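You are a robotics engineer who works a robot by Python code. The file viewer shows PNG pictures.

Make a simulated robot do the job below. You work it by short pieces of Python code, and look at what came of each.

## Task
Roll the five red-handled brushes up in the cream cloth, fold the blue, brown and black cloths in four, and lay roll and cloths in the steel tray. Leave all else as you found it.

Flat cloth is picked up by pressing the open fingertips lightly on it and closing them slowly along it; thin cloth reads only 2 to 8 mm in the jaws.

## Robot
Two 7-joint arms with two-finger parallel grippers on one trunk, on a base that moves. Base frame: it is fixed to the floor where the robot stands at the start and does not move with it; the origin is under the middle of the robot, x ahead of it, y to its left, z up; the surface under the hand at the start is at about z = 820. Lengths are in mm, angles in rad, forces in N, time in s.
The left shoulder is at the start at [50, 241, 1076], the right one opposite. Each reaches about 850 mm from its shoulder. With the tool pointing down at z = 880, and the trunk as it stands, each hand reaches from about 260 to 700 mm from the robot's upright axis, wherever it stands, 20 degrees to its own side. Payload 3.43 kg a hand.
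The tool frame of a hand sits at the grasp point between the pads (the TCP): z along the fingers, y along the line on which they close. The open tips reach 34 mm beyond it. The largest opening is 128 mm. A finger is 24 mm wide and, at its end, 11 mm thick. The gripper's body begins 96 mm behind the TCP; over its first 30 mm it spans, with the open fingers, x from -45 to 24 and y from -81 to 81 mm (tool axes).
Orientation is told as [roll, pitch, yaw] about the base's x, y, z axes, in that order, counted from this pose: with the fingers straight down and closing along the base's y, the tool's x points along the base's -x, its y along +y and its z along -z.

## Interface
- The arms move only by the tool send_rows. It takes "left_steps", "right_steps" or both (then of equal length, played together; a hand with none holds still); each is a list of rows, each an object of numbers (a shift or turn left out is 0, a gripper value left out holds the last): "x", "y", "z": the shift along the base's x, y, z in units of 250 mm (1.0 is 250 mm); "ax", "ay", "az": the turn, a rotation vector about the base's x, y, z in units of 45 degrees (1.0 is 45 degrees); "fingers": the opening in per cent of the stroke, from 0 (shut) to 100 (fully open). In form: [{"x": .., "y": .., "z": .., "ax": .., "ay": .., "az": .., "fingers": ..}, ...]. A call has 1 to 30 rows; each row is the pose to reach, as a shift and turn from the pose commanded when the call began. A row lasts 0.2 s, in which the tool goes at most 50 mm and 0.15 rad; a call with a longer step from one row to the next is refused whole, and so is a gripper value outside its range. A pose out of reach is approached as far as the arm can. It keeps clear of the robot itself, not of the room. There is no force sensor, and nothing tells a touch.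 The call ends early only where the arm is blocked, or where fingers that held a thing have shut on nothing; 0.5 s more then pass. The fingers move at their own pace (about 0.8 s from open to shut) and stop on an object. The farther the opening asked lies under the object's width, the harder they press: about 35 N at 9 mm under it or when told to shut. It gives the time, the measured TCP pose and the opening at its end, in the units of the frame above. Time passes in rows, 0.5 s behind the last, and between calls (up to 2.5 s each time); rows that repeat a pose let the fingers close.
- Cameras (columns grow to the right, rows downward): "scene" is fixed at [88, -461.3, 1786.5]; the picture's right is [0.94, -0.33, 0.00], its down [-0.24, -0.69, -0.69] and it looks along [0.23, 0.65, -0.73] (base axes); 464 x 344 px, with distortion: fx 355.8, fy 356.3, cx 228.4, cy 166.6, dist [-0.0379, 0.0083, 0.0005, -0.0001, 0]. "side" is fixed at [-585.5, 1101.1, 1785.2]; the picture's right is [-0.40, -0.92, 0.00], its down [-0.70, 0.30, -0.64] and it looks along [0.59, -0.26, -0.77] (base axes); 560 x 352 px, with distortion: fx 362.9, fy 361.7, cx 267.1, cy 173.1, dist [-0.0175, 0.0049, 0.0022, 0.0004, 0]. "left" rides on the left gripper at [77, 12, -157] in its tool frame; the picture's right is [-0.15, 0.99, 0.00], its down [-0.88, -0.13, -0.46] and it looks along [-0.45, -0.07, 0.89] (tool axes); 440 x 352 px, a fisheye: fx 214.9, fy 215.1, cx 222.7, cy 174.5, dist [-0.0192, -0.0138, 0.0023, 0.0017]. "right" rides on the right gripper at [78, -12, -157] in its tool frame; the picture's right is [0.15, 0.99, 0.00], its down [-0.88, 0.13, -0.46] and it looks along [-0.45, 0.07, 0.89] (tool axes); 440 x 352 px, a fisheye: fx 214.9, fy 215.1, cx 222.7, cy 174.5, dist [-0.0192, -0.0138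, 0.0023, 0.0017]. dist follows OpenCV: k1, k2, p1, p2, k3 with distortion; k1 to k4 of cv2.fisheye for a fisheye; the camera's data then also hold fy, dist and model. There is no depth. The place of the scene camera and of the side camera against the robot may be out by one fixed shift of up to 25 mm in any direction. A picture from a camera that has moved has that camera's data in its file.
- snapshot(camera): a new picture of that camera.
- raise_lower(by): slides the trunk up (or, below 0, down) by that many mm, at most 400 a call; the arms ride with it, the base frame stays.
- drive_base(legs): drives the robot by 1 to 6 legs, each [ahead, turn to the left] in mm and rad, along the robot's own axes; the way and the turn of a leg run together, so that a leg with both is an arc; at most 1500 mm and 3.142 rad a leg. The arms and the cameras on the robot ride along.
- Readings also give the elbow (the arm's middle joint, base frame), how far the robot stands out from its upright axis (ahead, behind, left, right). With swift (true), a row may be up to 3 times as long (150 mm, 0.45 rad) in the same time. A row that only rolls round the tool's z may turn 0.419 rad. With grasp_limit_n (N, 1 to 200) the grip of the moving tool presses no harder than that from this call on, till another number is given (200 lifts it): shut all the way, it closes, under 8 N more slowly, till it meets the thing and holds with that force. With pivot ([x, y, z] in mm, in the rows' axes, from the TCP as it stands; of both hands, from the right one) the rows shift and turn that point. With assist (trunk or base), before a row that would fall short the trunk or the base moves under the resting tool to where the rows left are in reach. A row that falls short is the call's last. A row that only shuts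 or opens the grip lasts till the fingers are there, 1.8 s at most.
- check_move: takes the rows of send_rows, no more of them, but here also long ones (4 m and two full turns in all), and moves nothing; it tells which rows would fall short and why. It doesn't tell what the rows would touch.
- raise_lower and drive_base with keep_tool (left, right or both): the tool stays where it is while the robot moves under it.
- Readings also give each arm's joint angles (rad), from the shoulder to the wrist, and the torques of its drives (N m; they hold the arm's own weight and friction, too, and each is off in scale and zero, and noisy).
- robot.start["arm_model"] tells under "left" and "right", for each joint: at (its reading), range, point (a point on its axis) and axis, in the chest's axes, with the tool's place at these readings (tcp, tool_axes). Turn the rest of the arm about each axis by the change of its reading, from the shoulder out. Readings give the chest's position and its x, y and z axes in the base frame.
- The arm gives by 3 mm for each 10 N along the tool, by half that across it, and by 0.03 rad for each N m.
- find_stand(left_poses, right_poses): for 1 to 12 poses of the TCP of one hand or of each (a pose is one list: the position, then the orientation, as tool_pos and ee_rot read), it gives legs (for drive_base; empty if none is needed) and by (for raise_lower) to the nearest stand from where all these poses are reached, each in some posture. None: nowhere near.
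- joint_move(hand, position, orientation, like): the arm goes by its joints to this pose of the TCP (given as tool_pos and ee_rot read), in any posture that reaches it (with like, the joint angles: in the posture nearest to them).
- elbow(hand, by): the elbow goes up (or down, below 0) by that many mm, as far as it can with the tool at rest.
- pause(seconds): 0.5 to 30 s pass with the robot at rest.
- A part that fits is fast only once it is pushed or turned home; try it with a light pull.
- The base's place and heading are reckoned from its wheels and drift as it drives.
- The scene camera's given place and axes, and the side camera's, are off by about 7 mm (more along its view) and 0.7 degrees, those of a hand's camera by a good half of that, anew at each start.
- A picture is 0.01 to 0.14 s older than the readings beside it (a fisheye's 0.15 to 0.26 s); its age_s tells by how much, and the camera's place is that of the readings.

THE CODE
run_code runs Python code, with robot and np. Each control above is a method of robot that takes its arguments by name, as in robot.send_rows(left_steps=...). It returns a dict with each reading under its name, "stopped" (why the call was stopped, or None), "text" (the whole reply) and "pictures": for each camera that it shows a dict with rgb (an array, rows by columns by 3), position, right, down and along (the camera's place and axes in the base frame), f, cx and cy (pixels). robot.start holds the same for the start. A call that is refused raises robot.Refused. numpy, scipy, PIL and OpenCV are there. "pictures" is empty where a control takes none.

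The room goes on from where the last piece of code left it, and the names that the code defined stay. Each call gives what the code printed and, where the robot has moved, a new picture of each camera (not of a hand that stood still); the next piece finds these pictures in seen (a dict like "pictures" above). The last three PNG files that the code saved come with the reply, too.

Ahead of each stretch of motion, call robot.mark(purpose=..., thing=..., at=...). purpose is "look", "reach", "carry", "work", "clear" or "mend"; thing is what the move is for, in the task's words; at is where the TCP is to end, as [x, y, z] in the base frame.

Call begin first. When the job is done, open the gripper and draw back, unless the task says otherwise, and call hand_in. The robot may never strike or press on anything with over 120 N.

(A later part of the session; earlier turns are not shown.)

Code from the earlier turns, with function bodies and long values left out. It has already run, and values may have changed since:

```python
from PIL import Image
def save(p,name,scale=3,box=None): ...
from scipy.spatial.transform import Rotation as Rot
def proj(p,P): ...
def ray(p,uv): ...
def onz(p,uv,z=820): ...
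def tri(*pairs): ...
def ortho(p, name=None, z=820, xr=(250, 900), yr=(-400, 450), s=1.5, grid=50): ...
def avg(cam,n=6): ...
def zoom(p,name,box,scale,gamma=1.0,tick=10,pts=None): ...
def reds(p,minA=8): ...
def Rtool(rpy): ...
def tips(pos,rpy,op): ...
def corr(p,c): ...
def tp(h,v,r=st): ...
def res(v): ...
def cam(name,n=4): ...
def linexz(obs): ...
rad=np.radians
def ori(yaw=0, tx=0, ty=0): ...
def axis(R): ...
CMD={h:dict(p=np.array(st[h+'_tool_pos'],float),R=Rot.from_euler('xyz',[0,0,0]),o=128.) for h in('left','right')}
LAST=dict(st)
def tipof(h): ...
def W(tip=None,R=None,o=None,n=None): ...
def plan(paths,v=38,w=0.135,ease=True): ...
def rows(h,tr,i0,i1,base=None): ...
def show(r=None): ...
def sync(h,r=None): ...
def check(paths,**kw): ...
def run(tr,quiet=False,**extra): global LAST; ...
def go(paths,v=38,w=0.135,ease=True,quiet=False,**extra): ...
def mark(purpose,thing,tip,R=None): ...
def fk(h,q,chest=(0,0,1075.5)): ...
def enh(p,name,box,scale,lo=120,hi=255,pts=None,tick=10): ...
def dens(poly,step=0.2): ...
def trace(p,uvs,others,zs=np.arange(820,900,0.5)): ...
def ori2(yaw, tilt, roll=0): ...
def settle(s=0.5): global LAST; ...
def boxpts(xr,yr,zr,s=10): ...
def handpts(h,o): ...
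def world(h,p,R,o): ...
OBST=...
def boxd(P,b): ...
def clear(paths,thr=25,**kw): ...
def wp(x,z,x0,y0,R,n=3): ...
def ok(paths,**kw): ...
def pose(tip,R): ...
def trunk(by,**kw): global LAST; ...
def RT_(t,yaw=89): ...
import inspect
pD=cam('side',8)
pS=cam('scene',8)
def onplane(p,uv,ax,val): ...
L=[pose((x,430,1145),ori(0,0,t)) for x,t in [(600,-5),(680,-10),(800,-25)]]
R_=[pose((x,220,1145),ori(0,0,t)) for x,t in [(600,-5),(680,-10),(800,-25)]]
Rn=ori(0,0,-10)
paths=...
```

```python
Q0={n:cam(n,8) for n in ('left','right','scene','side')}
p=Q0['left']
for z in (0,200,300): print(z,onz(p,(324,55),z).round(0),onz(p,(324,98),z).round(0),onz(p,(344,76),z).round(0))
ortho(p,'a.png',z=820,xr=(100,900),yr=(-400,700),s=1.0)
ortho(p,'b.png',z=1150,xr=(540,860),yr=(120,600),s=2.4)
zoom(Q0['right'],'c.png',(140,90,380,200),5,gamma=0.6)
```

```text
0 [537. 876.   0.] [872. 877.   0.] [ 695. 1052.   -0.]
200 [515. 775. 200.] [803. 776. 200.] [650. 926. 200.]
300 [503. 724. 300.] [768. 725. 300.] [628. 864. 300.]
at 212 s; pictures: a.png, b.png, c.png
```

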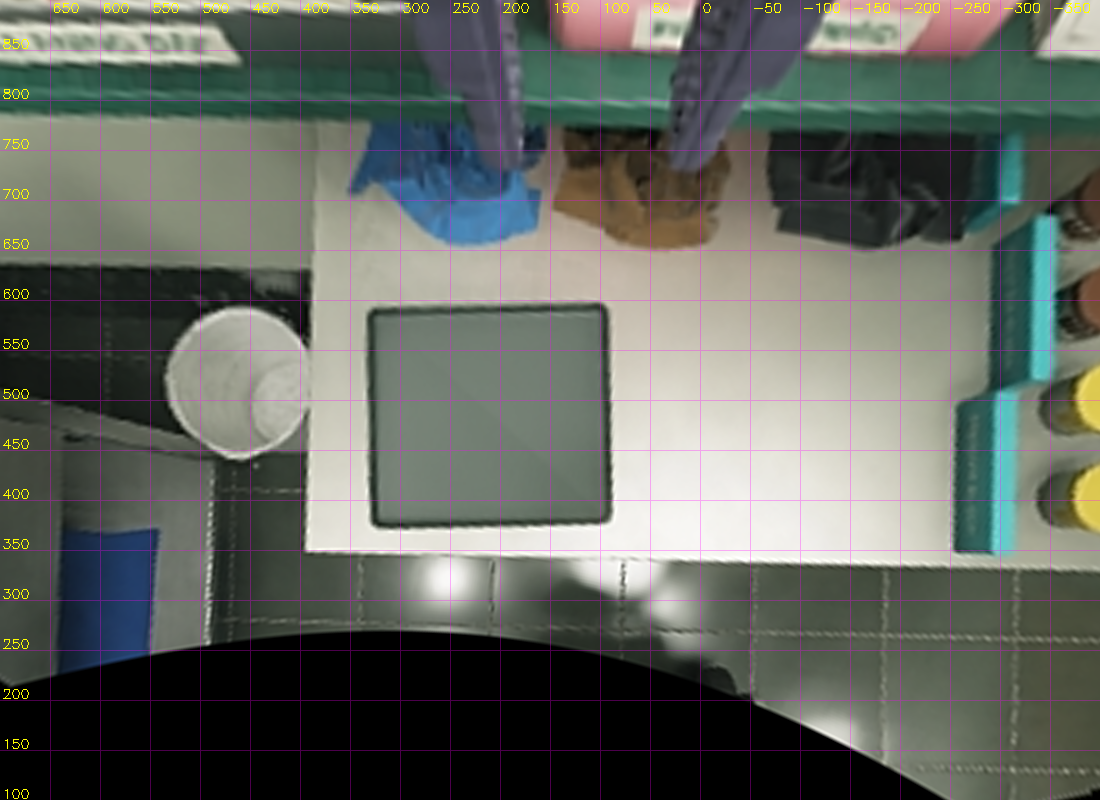

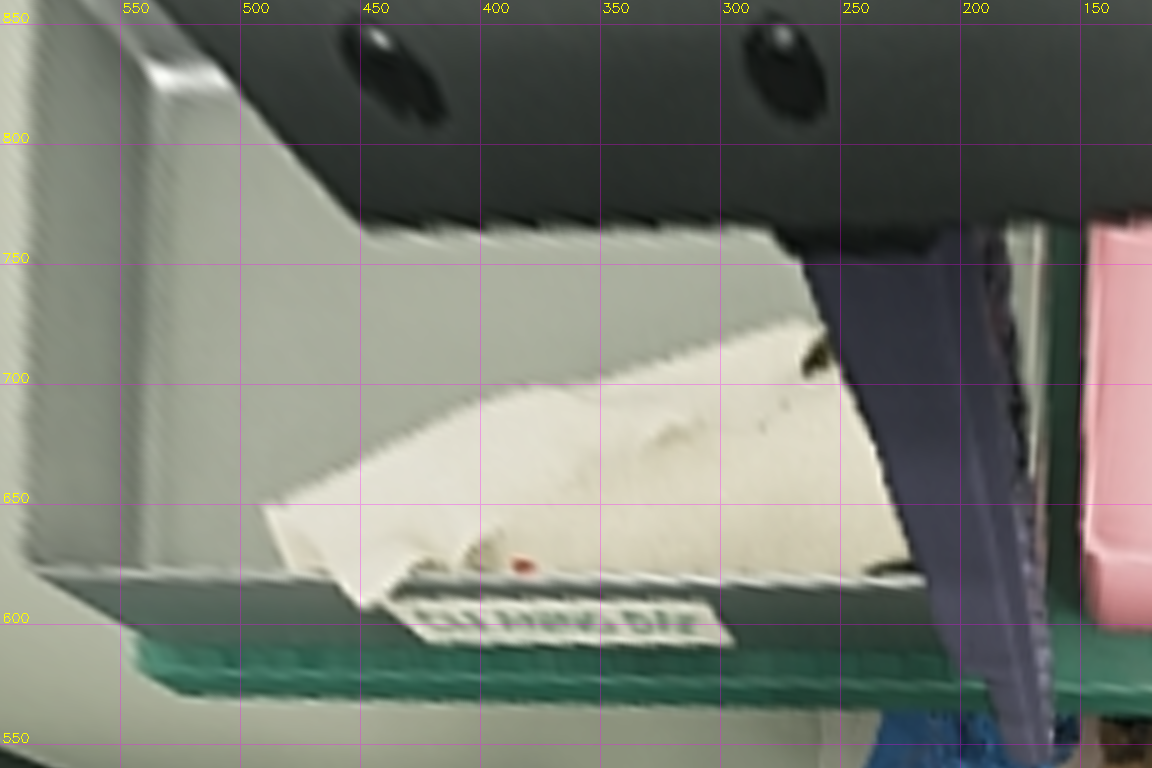

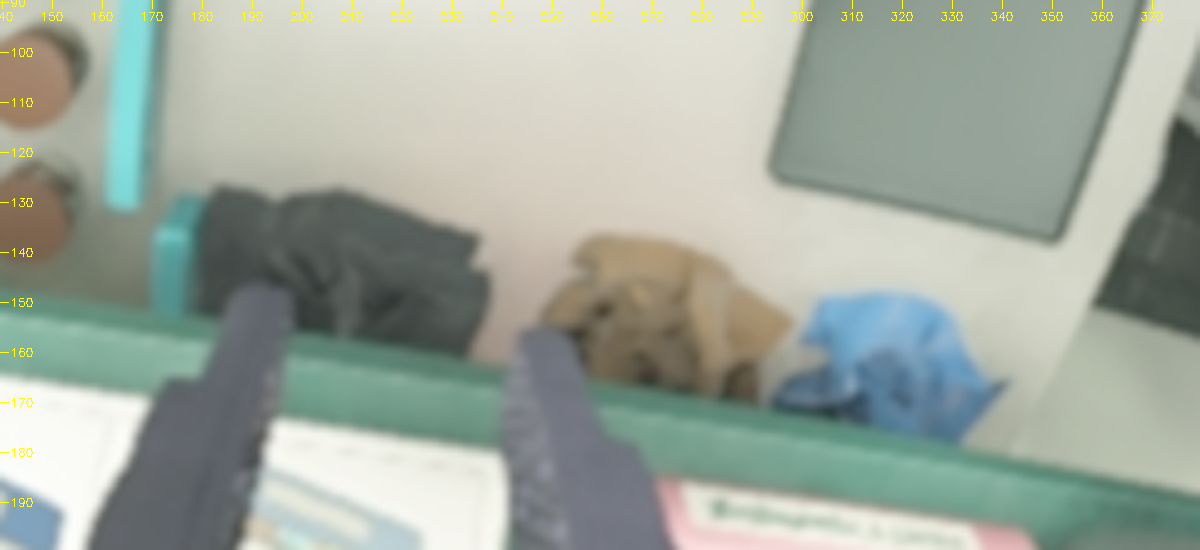

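```python
mark('mend','roll of brushes in the cream cloth',(605,470,1270),Rn)
LAST=robot.drive_base(legs=[[0,np.pi/2],[215,0],[120*np.pi/2,-np.pi/2]])
print(LAST['stopped'],LAST['robot x, y, heading'],LAST['chest position'],LAST['chest axes'],LAST['t'])
for h in CMD: sync(h)
show()
```

```text
None [124.1, 342.6, 0.003] [124.6, 341.4, 1225.1] [[1.0, 0.002, 0.0004], [-0.002, 1.0, -0.0001], [-0.0004, 0.0001, 1.0]] 221.1
left tip [ 608.9  477.4 1270.3] err [0. 0. 0.] [0. 0. 0.] open 40.6 elb [388.0, 694.0, 1421.0] q [ 2.32  0.43 -1.69  1.31 -1.09  1.82 -2.24] tau [14.1 -0.2  5.  -3.  -0.1 -0.2  0.1]
right tip [ 610.2  207.5 1271.1] err [0. 0. 0.] [0. 0. 0.] open 43.0 elb [392.0, -8.0, 1419.0] q [ 2.31  0.42 -1.68  1.3  -1.1   1.83 -2.23] tau [12.9 -0.5  4.9 -3.  -0.1 -0.   0. ]
t 221.1 chest [124.6, 341.4, 1225.1] stopped None
at 221 s; pictures: scene, right, left, side
```

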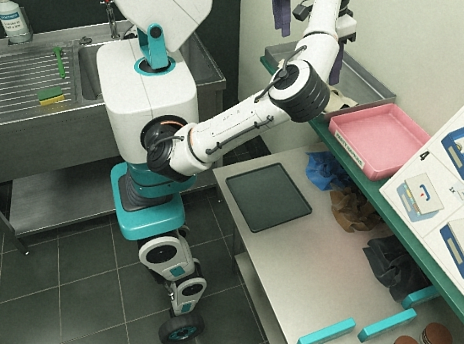

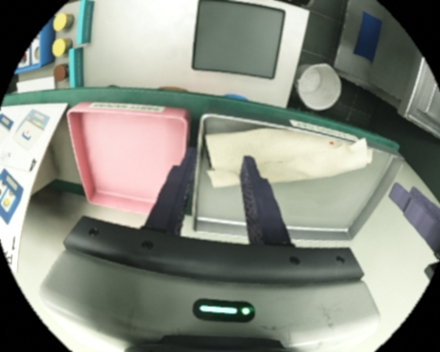

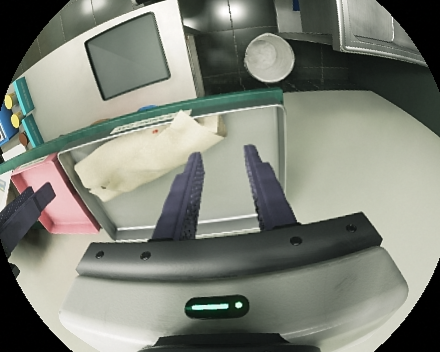

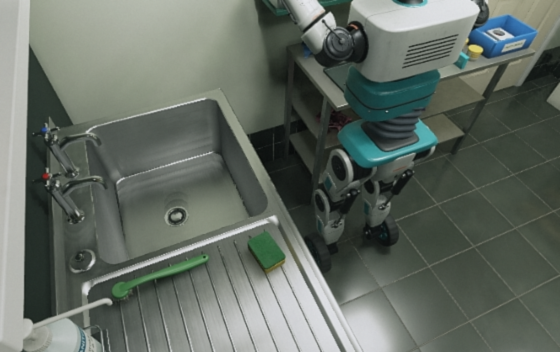

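```python
Q1={n:cam(n,10) for n in ('left','right','scene')}
enh(Q1['left'],'a.png',(55,85,295,250),5,lo=60,hi=255)
enh(Q1['right'],'b.png',(185,100,415,250),5,lo=60,hi=255)
a=ortho(Q1['left'],None,z=1160,xr=(560,860),yr=(140,580),s=1.5);b=ortho(Q1['right'],None,z=1160,xr=(560,860),yr=(140,580),s=1.5)
Image.fromarray(np.hstack([a,b])).save('c.png')
```

```text
at 221 s; pictures: a.png, b.png, c.png
```

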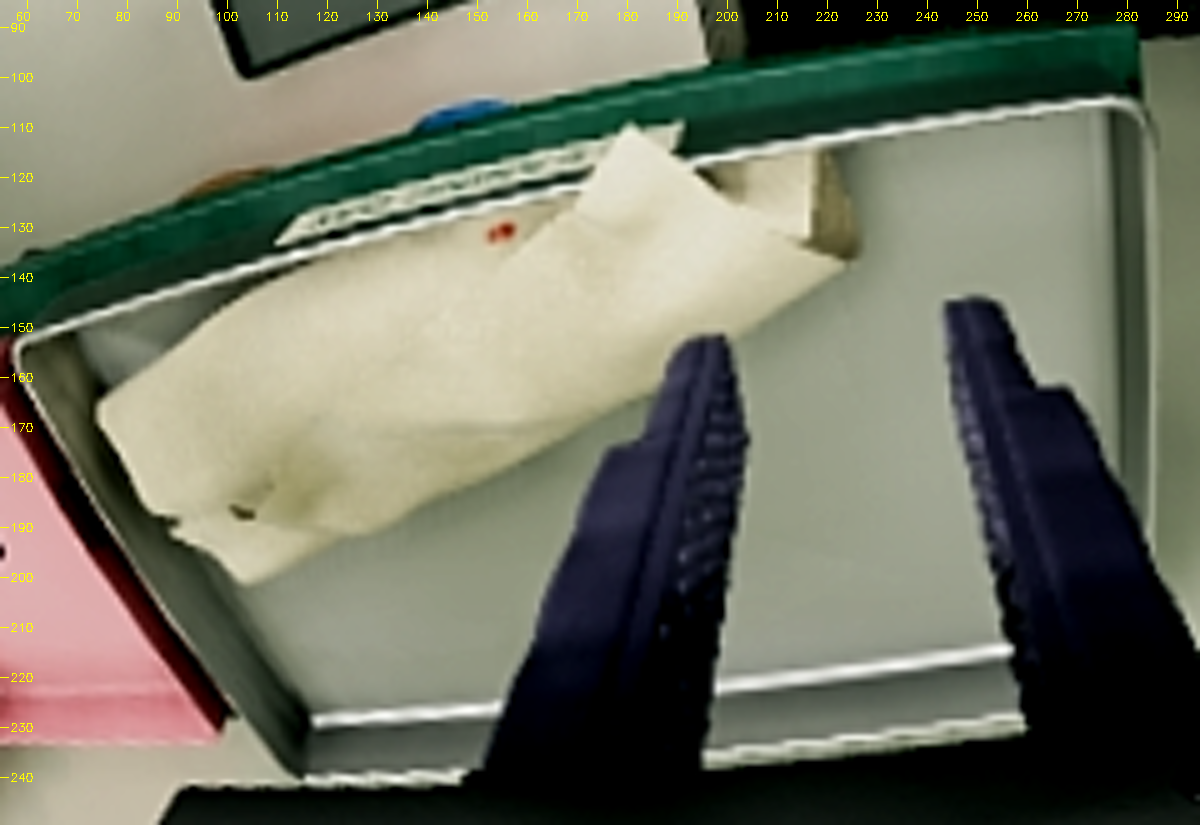

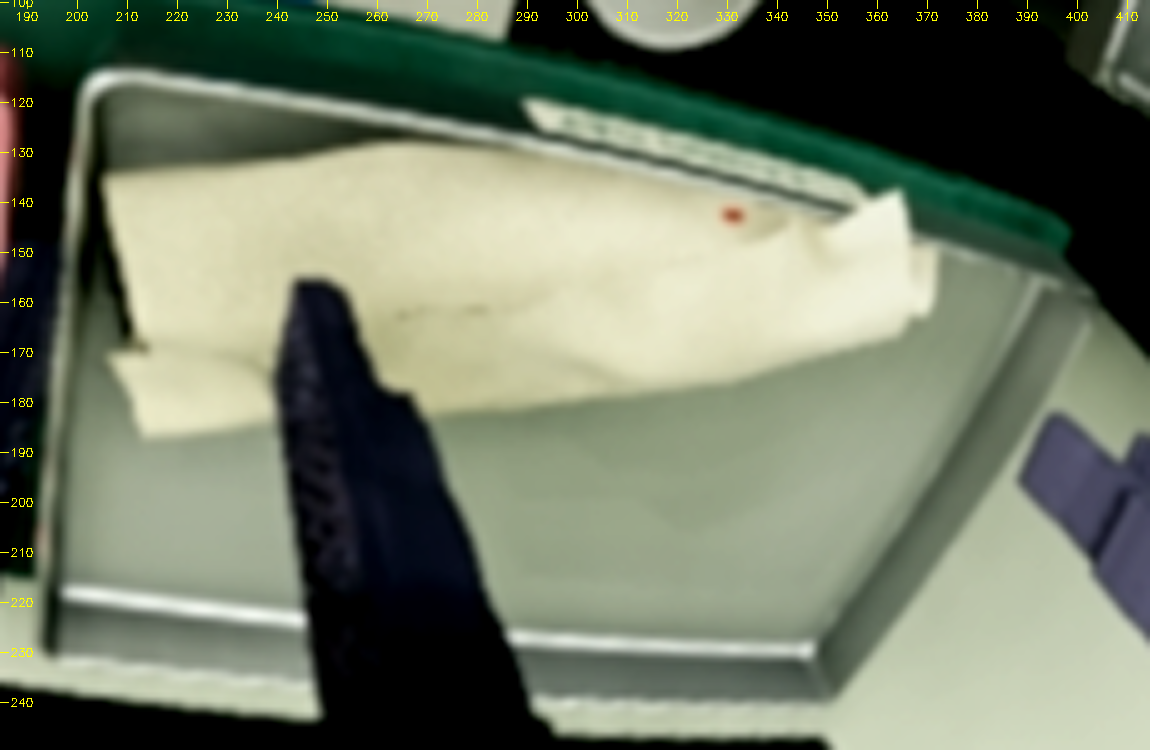

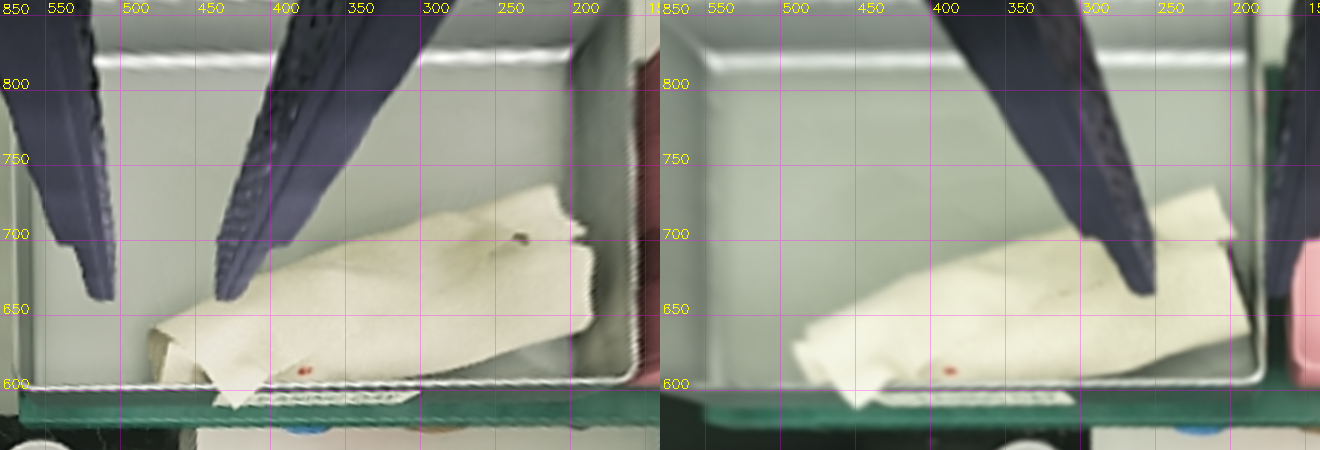

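```python
l,r=Q1['left'],Q1['right']
for nm,a,b in [('outer L corner',(181,109.5),(364.5,137.5)),('outer R corner',(88.5,189.5),(206,170.5)),('red',(155.5,131),(331,142.5)),
 ('inner L hem',(217,132),(371,162.5)),('R near',(74,166),(205,135)),('R far',(104,201.5),(213.5,187)),
 ('tray rim near R',(57,154),(202,114.5)),('tray rim far R',(115,240.5),(193,231)),('floor far R',(117,229),(197,218)),('rim near L',(284,105),(403,159)),
 ('kink',(170,126),(350,146)),('label R',(109.5,133.5),(289,119.5))]:
    print(nm,tri((l,a),(r,b)))
enh(l,'a.png',(65,100,235,210),7,lo=150,hi=245)
enh(r,'b.png',(195,120,385,200),6.5,lo=150,hi=250)
```

```text
outer L corner (array([ 580.5,  429.5, 1182.8]), [0.3, 0.3])
outer R corner (array([ 700.1,  195.4, 1163.2]), [0.6, 0.6])
red (array([ 609.7,  381.2, 1167.8]), [0.2, 0.2])
inner L hem (array([ 620.5,  470. , 1183.2]), [0.6, 0.6])
R near (array([ 642.4,  186.4, 1156.6]), [1.4, 1.4])
R far (array([ 738.4,  212.2, 1157.8]), [0.6, 0.6])
tray rim near R (array([ 601. ,  179.6, 1177.1]), [0.3, 0.3])
tray rim far R (array([ 848.3,  184.7, 1175.1]), [0.7, 0.7])
floor far R (array([ 835.6,  189.3, 1149.4]), [0.8, 0.8])
rim near L (array([ 598.1,  565.7, 1173.2]), [0.2, 0.2])
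kink (array([ 601.3,  409. , 1182. ]), [0.1, 0.1])
label R (array([ 594.5,  302.6, 1163. ]), [3.6, 3.6])
at 221 s; pictures: a.png, b.png
```

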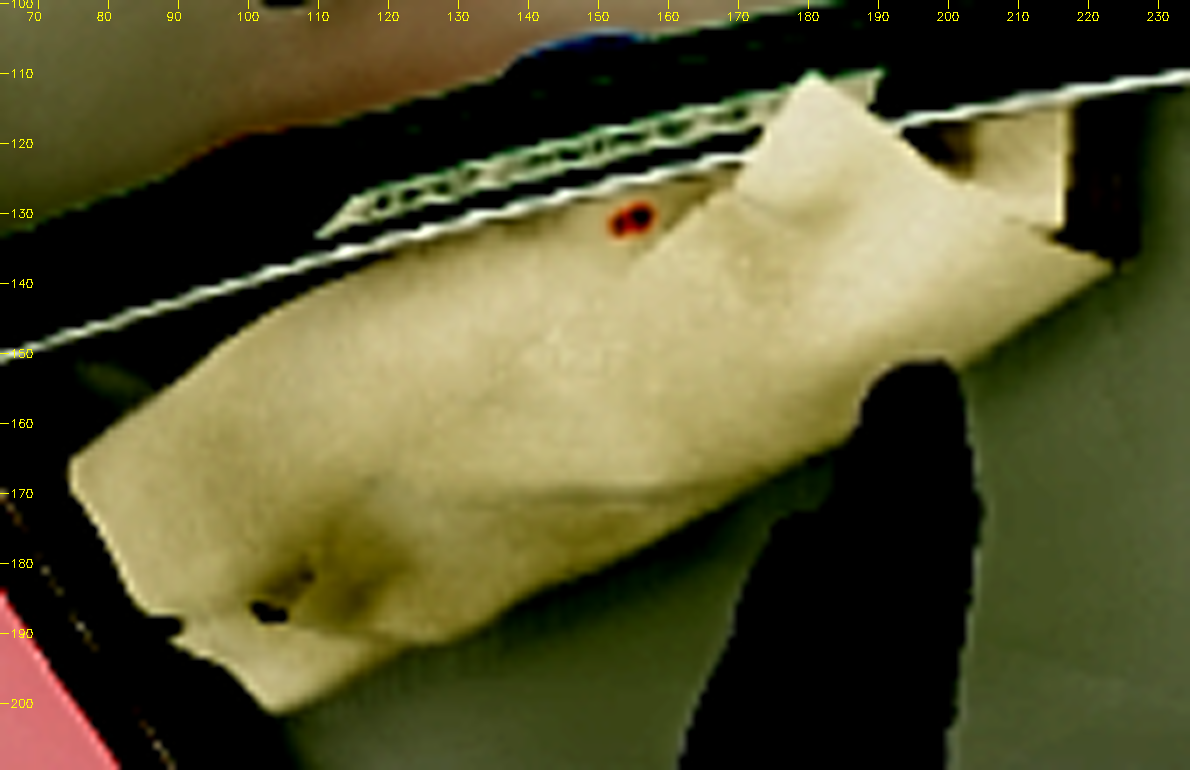

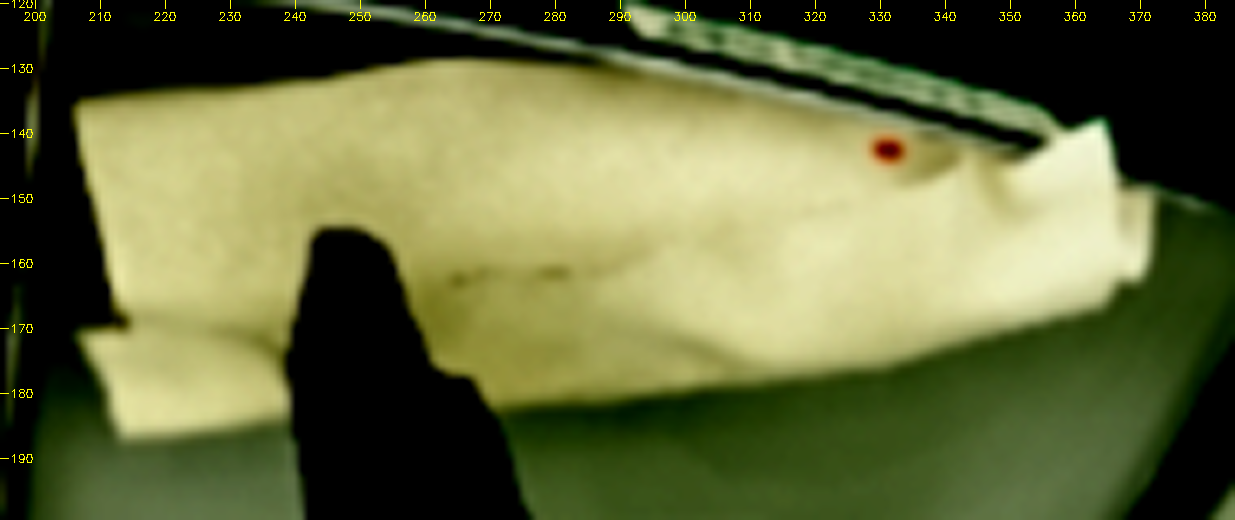

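```python
OBST['tray']=((596,850),(178,568),(1143,1178));OBST['wall']=((848,900),(-900,900),(0,2000));OBST['chest']=((-25,260),(157,527),(1000,1350));OBST['pink']=((598,818),(-60,172),(1143,1185))
RL=ori(0,0,-3);RR=ori(0,0,-10)
paths={'left':[W((596,432,1212),RL,46),W(n=1)],'right':[W((706,228,1200),RR,36),W(n=1)]}
ok(paths);clear(paths)
mark('mend','outer flap of the cream cloth',(596,432,1178),RL)
go(paths)
Q2={n:cam(n,8) for n in ('left','right')}
enh(Q2['left'],'a.png',(70,60,330,230),4.6,lo=80,hi=255)
enh(Q2['right'],'b.png',(140,40,420,220),4.4,lo=80,hi=255)
```

```text
5 rows: every row is in reach
clearance {'hands': (40.2, 3), 'right-tray': (19.9, 3)} of 5
left tip [ 596.3  432.1 1211.5] err [ 0.1  0.  -0.6] [ 0.1 -0.3 -0.2] open 46.6 elb [415.0, 670.0, 1402.0] q [ 2.21  0.35 -1.7   1.34 -1.05  1.77 -2.14] tau [14.7  1.   5.3 -3.   0.   0.   0. ]
right tip [ 706.6  227.3 1199.6] err [ 0.5 -0.7 -0.4] [ 0.  -0.1  0. ] open 35.9 elb [439.0, 42.0, 1379.0] q [ 2.11  0.26 -1.73  1.   -1.24  1.71 -2.4 ] tau [16.6  1.1  5.  -2.1 -0.  -0.2  0. ]
t 222.5 chest [125.1, 341.2, 1225.1] stopped None
at 223 s; pictures: scene, right, left, side, a.png, b.png
```

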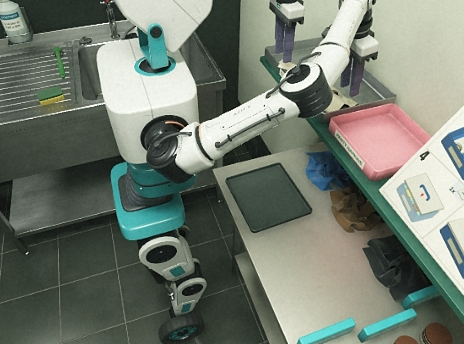

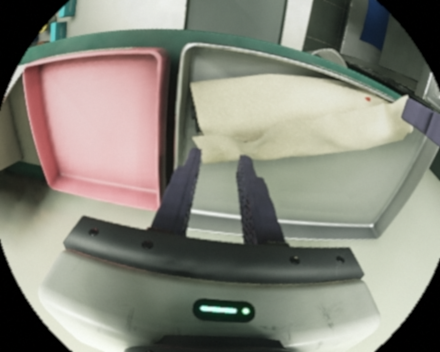

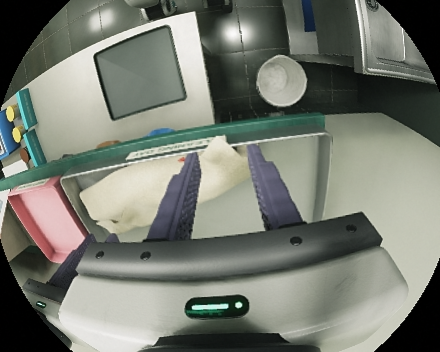

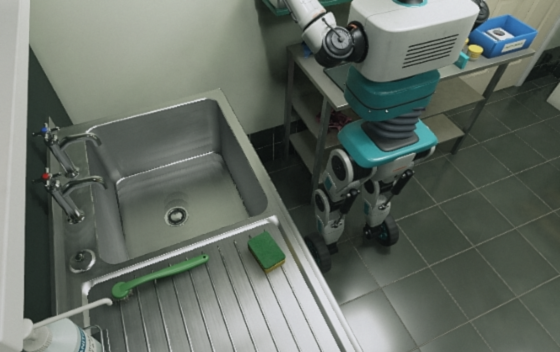

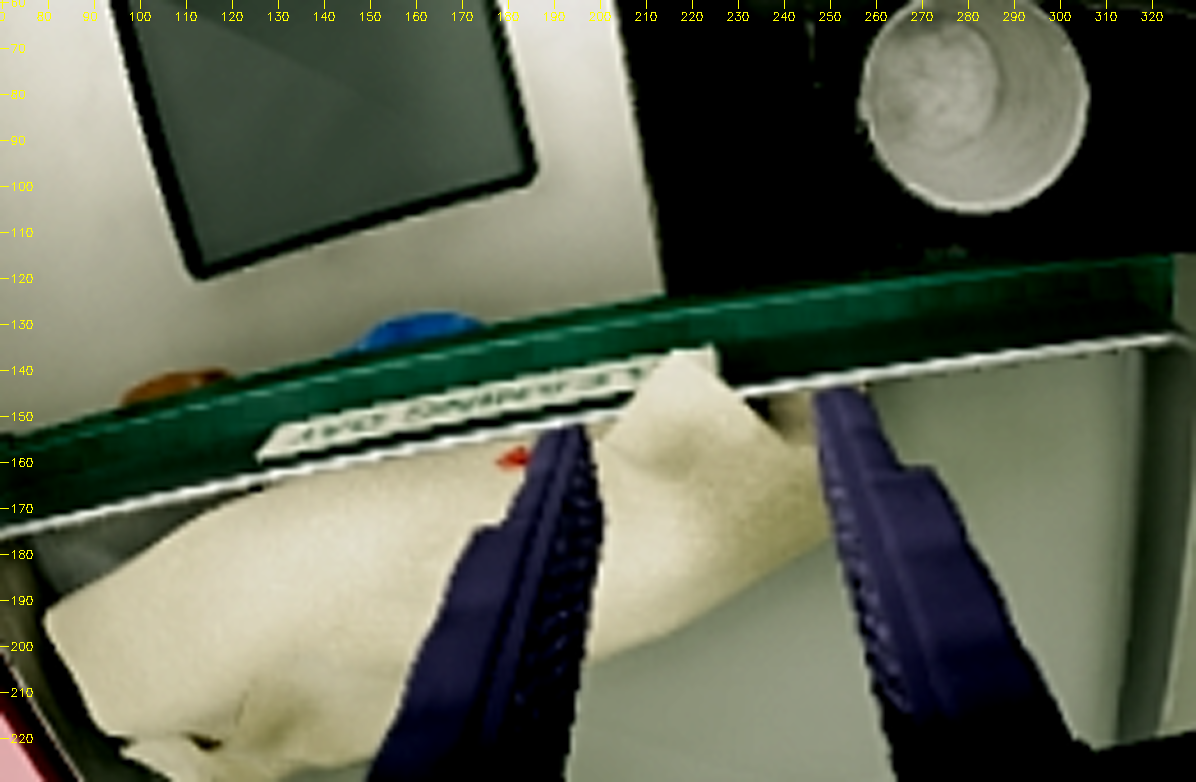

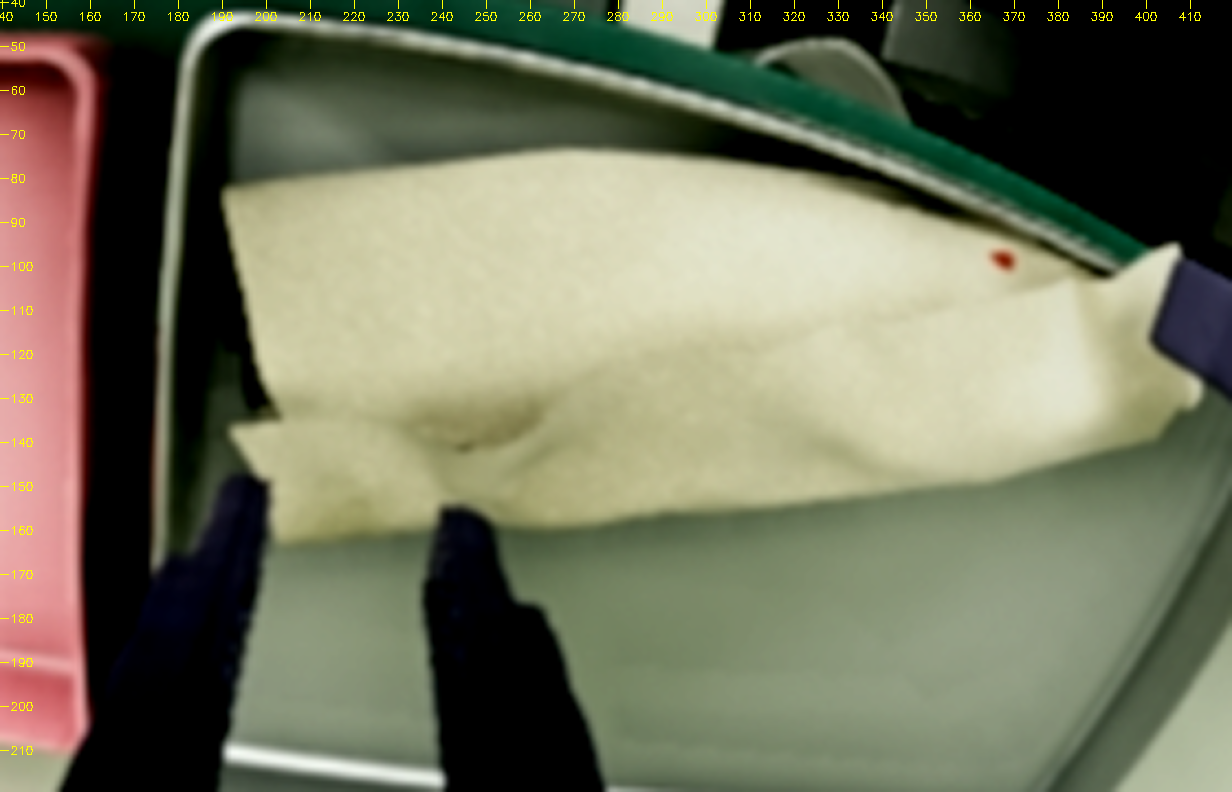

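```python
l2,r2=Q2['left'],Q2['right']
print('R corner',tri((l,(88.5,189.5)),(r,(206,170.5)),(l2,(95.5,222.5)),(r2,(192,136))))
print('R far',tri((l,(104,201.5)),(r,(213.5,187)),(r2,(201.5,163))))
print('R near',tri((l,(74,166)),(r,(205,135)),(l2,(79,195)),(r2,(190,82.5))))
print('L corner',tri((l,(181,109.5)),(r,(364.5,137.5)),(l2,(217,134.5)),(r2,(407,94.5))))
print('kink',tri((l,(170,126)),(r,(350,146)),(l2,(201,155)),(r2,(392,102.5))))
print('red',tri((l,(155.5,131)),(r,(331,142.5)),(l2,(181.5,159)),(r2,(367.5,98.5))))
print('dip',tri((l2,(114,221.5)),(r2,(245,141))),tri((l2,(123,213)),(r2,(245,141))),tri((l,(103,186.5)),(r2,(245,141))))
print('rimcorner',tri((l,(57,154)),(r,(202,114.5)),(r2,(185,46))))
# rim line heights: several rim pixels in l2 intersected with z
for z in (1173,1176,1179):
    print(z,onz(l2,(240,143.8),z).round(1),onz(l2,(160,157),z).round(1),onz(r2,(300,62),z).round(1),onz(r2,(220,45),z).round(1),onz(l,(240,109.8),z).round(1),onz(r,(260,123),z).round(1))
enh(l2,'a.png',(70,180,170,245),11,lo=120,hi=245)
enh(r2,'b.png',(180,105,300,175),10,lo=120,hi=240)
zoom(cam('scene',8),'c.png',(300,70,390,125),12,tick=10)
```

```text
R corner (array([ 700.5,  195.3, 1164. ]), [1.4, 0.2, 1.0, 0.6])
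R far (array([ 739.7,  210.7, 1156.5]), [0.4, 1.7, 1.7])
R near (array([ 643.1,  186.6, 1158. ]), [0.5, 2.7, 2.8, 0.3])
L corner (array([ 581.2,  429. , 1182.3]), [0.4, 1.2, 0.8, 0.9])
kink (array([ 601.3,  408. , 1182.5]), [1.1, 0.5, 1.4, 0.7])
red (array([ 610.1,  380.7, 1167.8]), [0.4, 0.8, 0.7, 0.8])
dip (array([ 688.6,  250.6, 1180.6]), [0.7, 0.7]) (array([ 698.1,  254.1, 1154.1]), [4.2, 4.2]) (array([ 687.9,  250.5, 1179.5]), [1.8, 1.8])
rimcorner (array([ 602.2,  179.7, 1176.4]), [1.0, 1.1, 1.9])
1173 [ 599.7  451.5 1173. ] [ 600.8  356.  1173. ] [ 598.9  286.6 1173. ] [ 599.5  211.1 1173. ] [ 597.9  504.8 1173. ] [ 601.1  259.4 1173. ]
1176 [ 598.5  451.4 1176. ] [ 599.5  357.2 1176. ] [ 598.8  285.5 1176. ] [ 599.4  211.2 1176. ] [ 596.8  504.7 1176. ] [ 600.   258.7 1176. ]
1179 [ 597.2  451.3 1179. ] [ 598.3  358.4 1179. ] [ 598.7  284.5 1179. ] [ 599.2  211.3 1179. ] [ 595.7  504.5 1179. ] [ 598.8  258.  1179. ]
at 223 s; pictures: a.png, b.png, c.png
```

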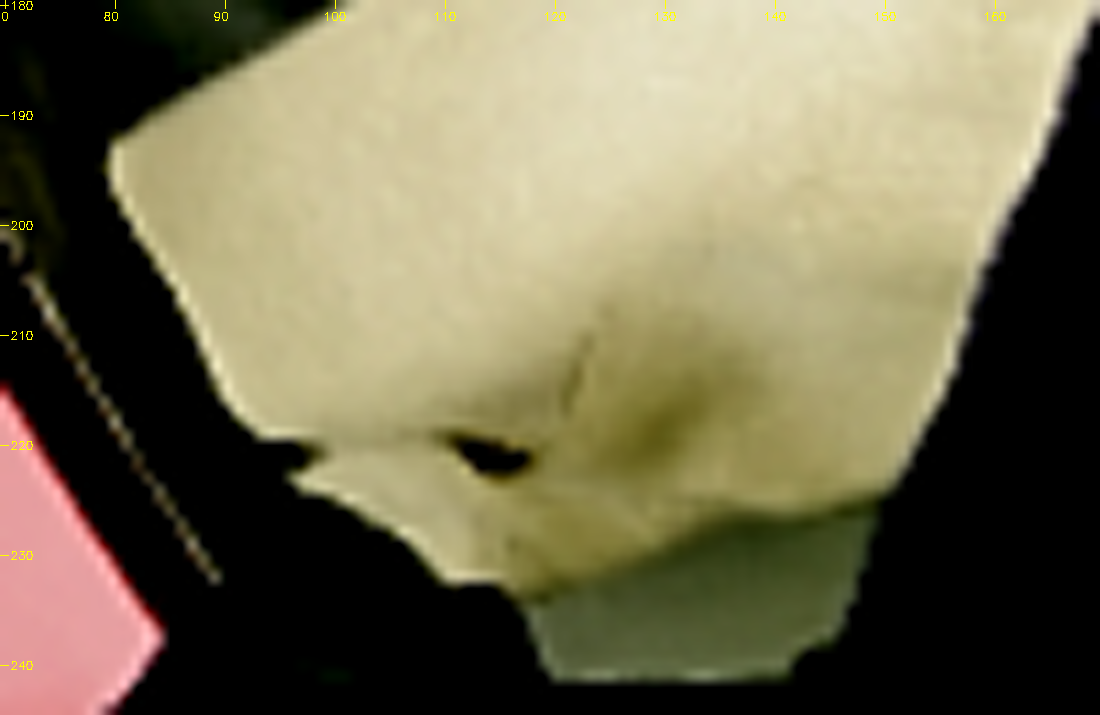

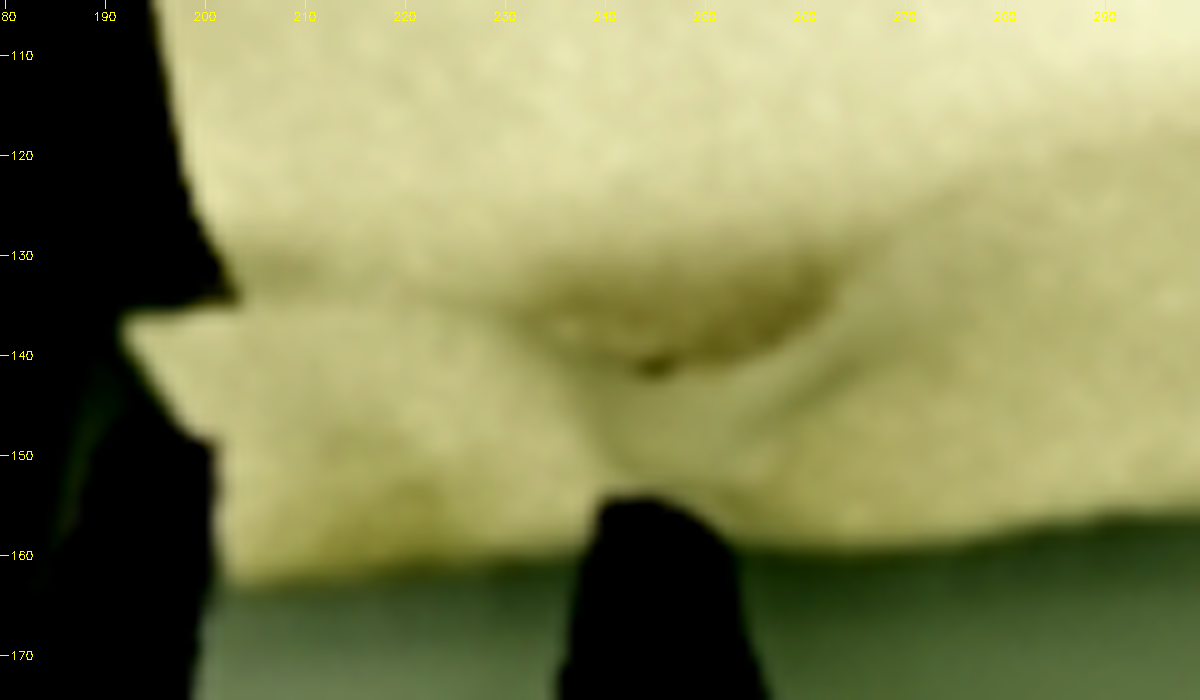

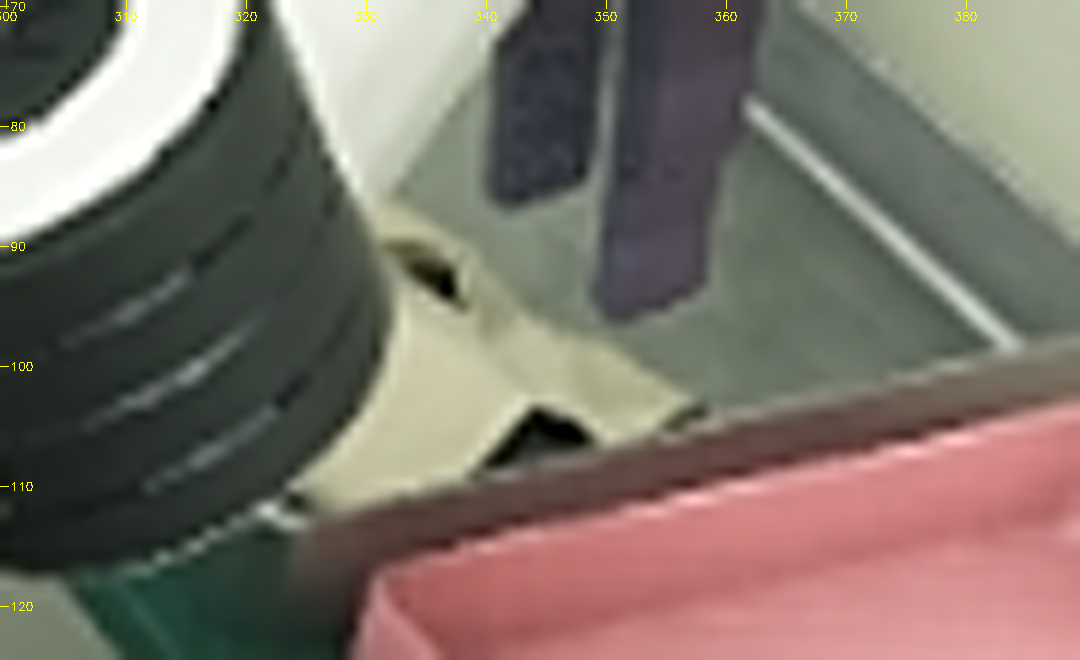

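```python
from scipy.optimize import least_squares
def shifted(p,s):
    q=dict(p);q['position']=np.array(p['position'])+np.array(s);return q
P3=np.array([[739.7,210.7,1156.5],[601.5,179.6,1176.5],[581.2,429,1182.3],[610.1,380.7,1167.8],[848.3,184.7,1175.1]])
U=np.array([(358.5,103.7),(324,113),(277,66),(291.7,76),(395.5,95.3)])
f=lambda s:(proj(shifted(pS,[s[0],s[1],0]),P3)-U).ravel()
sol=least_squares(f,[0,0]);print(sol.x,f(sol.x).round(1));SH=[sol.x[0],sol.x[1],0]
s2=shifted(cam('scene',8),SH)
for a in [(332,90),(335,90),(337,92),(338,95)]:
    for b in [(232,136),(238,139.5),(245,142),(253,141),(260,137),(266,130)]:
        X,e=tri((s2,a),(r2,b))
        if e[0]<2.2: print(a,b,X,e)
print(tri((s2,(344,103.5)),(r2,(197,120))),tri((s2,(344,103.5)),(r2,(200,128))))
```

```text
[ 3.15618846 10.52409661] [-0.3 -1.1 -0.4  0.4 -0.2  0.2 -0.1  0.6  1.2 -0.3]
(332, 90) (260, 137) [ 682.7  266.2 1176.8] [1.1, 1.1]
(335, 90) (253, 141) [ 687.1  259.2 1180.4] [0.8, 0.8]
(337, 92) (245, 142) [ 690.7  252.  1177.5] [1.3, 1.3]
(337, 92) (253, 141) [ 694.4  260.5 1170.4] [1.5, 1.5]
(338, 95) (232, 136) [ 685.4  237.7 1178.1] [1.8, 1.8]
(338, 95) (238, 139.5) [ 691.8  245.3 1171.5] [1.7, 1.7]
(338, 95) (245, 142) [ 698.4  254.3 1163.7] [0.7, 0.7]
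(array([ 677.3,  199.3, 1176.4]), [1.2, 1.2]) (array([ 684.9,  204.1, 1172.1]), [1.5, 1.5])
at 223 s; pictures: none, as the robot has not moved
```

```python
RL=ori(0,0,-1);RR=ori(0,5,-5)
paths={'left':[W((592,430,1190),RL,46),W((592,430,1178.5),n=2),W((593,429.5,1178.5),o=0,n=6),W(n=2)],
       'right':[W((704,256,1192),RR,38),W((703,256,1166.5),n=2),W((703,256,1166.5),o=0,n=6),W(n=2)]}
ok(paths);clear(paths)
mark('mend','outer flap of the cream cloth',(592,430,1178.5),RL)
go(paths)
Q3={n:cam(n,6) for n in ('left','right')}
enh(Q3['left'],'a.png',(90,90,330,240),4.8,lo=80,hi=255)
enh(Q3['right'],'b.png',(120,50,400,220),4.4,lo=80,hi=255)
```

```text
11 rows: every row is in reach
clearance {'hands': (35.2, 10), 'left-tray': (0.7, 2), 'right-shelf': (19.8, 2), 'right-tray': (0.0, 1)} of 11
left tip [ 592.9  429.4 1180. ] err [-0.1 -0.1  1.5] [-0.  -0.1 -0.1] open 1.6 elb [421.0, 672.0, 1391.0] q [ 2.18  0.35 -1.73  1.38 -1.04  1.72 -2.12] tau [12.6 -0.2  4.3 -2.6 -0.  -0.3  0.1]
right tip [ 703.3  255.7 1166.3] err [ 0.2 -0.3 -0.2] [-0.  -0.3 -0. ] open 1.8 elb [452.0, 51.0, 1356.0] q [ 2.02  0.22 -1.7   0.95 -1.19  1.68 -2.41] tau [16.2  0.6  4.7 -2.4  0.  -0.1 -0. ]
t 227.1 chest [124.5, 341.3, 1224.6] stopped None
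at 227 s; pictures: scene, right, left, side, a.png, b.png
```

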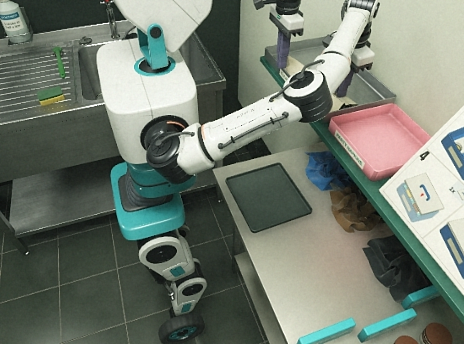

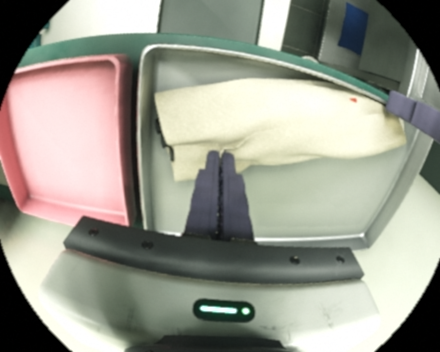

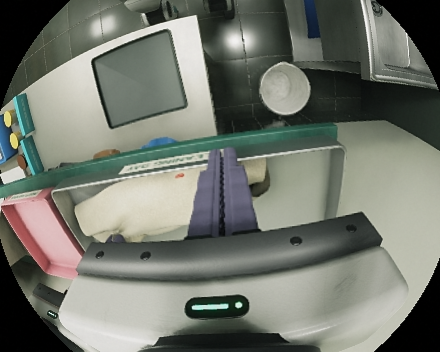

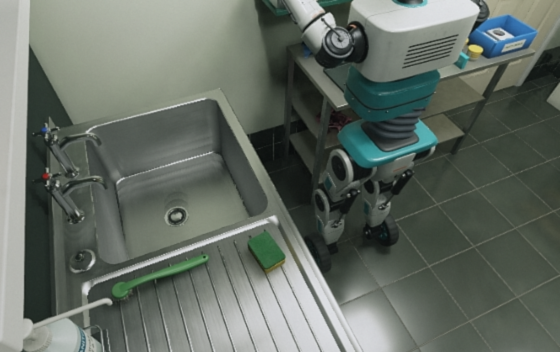

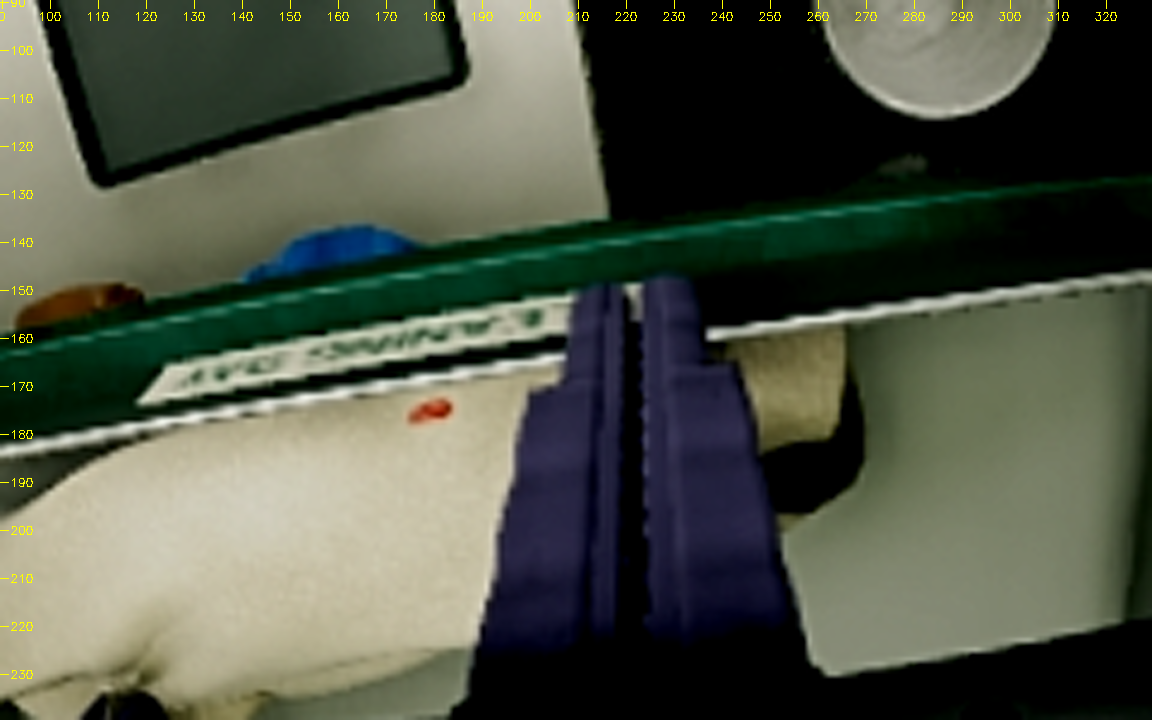

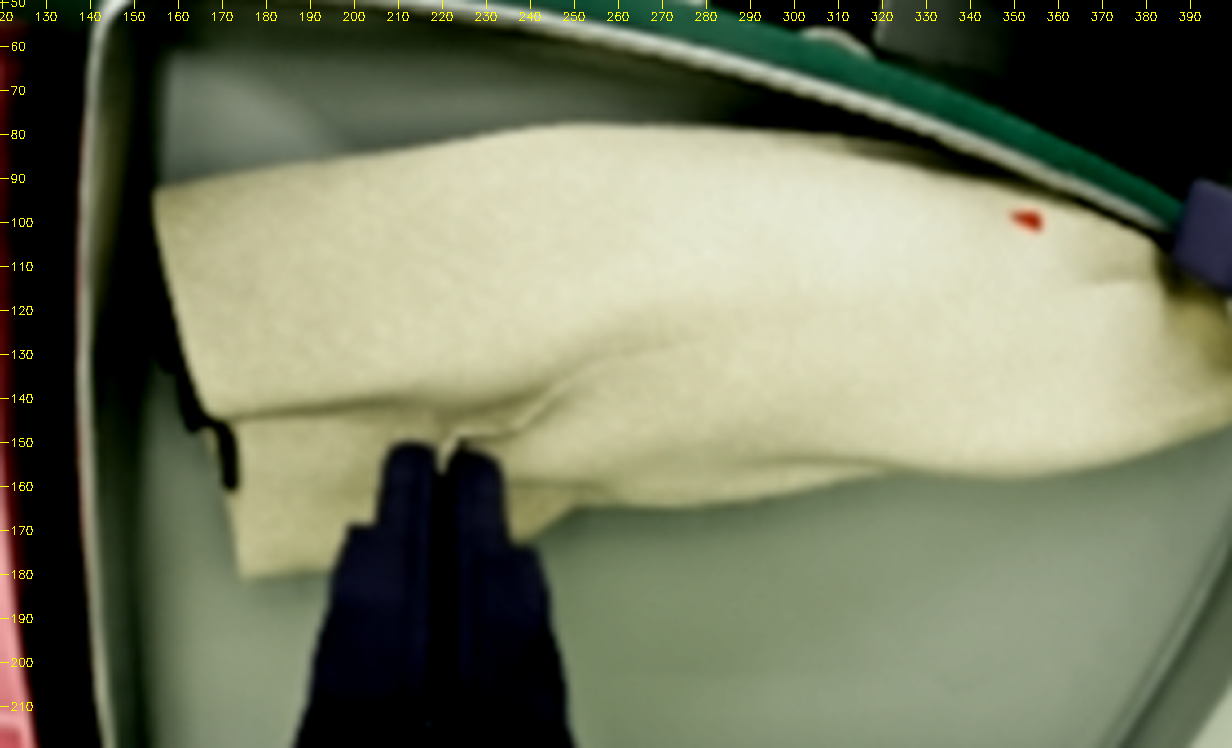

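```python
paths={'left':[W((606,432,1200),ori(0,0,-3)),W((640,443,1216),ori(0,0,-6)),W((700,462,1210),ori(0,0,-11)),W((768,488,1177),ori(0,0,-17),n=4),W((812,502,1157),ori(0,0,-21),n=3),W(n=1)],
       'right':[W((705,256,1174),ori(0,4,-6)),W((714,259,1183),ori(0,3,-8)),W((742,269,1181),ori(0,2,-13)),W((785,290,1164),ori(0,0,-18),n=4),W((812,303,1157),ori(0,0,-21),n=3),W(n=1)]}
ok(paths);clear(paths)
mark('mend','outer flap of the cream cloth',(812,502,1157),ori(0,0,-21))
go(paths)
Q4={n:cam(n,8) for n in ('left','right')}
a=ortho(Q4['left'],None,z=1155,xr=(560,860),yr=(160,580),s=1.55);b=ortho(Q4['right'],None,z=1155,xr=(560,860),yr=(160,580),s=1.55)
Image.fromarray(np.hstack([a,b])).save('c.png')
enh(Q4['left'],'a.png',(40,20,320,220),4.4,lo=80,hi=255)
enh(Q4['right'],'b.png',(120,20,400,220),4.4,lo=80,hi=255)
```

```text
14 rows: every row is in reach
clearance {'hands': (23.3, 1), 'left-shelf': (9.7, 13), 'left-tray': (0.0, 9), 'left-wall': (24.8, 13), 'right-shelf': (9.7, 13), 'right-tray': (0.0, 0), 'right-wall': (24.8, 13)} of 14
left tip [ 812.6  501.5 1156.5] err [ 0.7 -0.5 -0.4] [ 0.   0.1 -0.1] open 1.6 elb [456.0, 637.0, 1346.0] q [ 1.99  0.24 -1.82  0.8  -1.36  1.44 -2.61] tau [19.1  1.   4.  -3.  -0.6 -0.2  0.1]
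right tip [ 813.2  303.  1156.9] err [ 1.  -0.1 -0.1] [ 0.1 -0.3  0. ] open 1.8 elb [461.0, 162.0, 1331.9] q [ 1.94 -0.14 -1.77  0.42 -1.39  1.49 -2.59] tau [18.1  2.8  2.2 -2.5 -0.4 -0.  -0. ]
t 230.6 chest [125.0, 341.3, 1225.2] stopped None
at 231 s; pictures: scene, right, left, side, c.png, a.png, b.png
```

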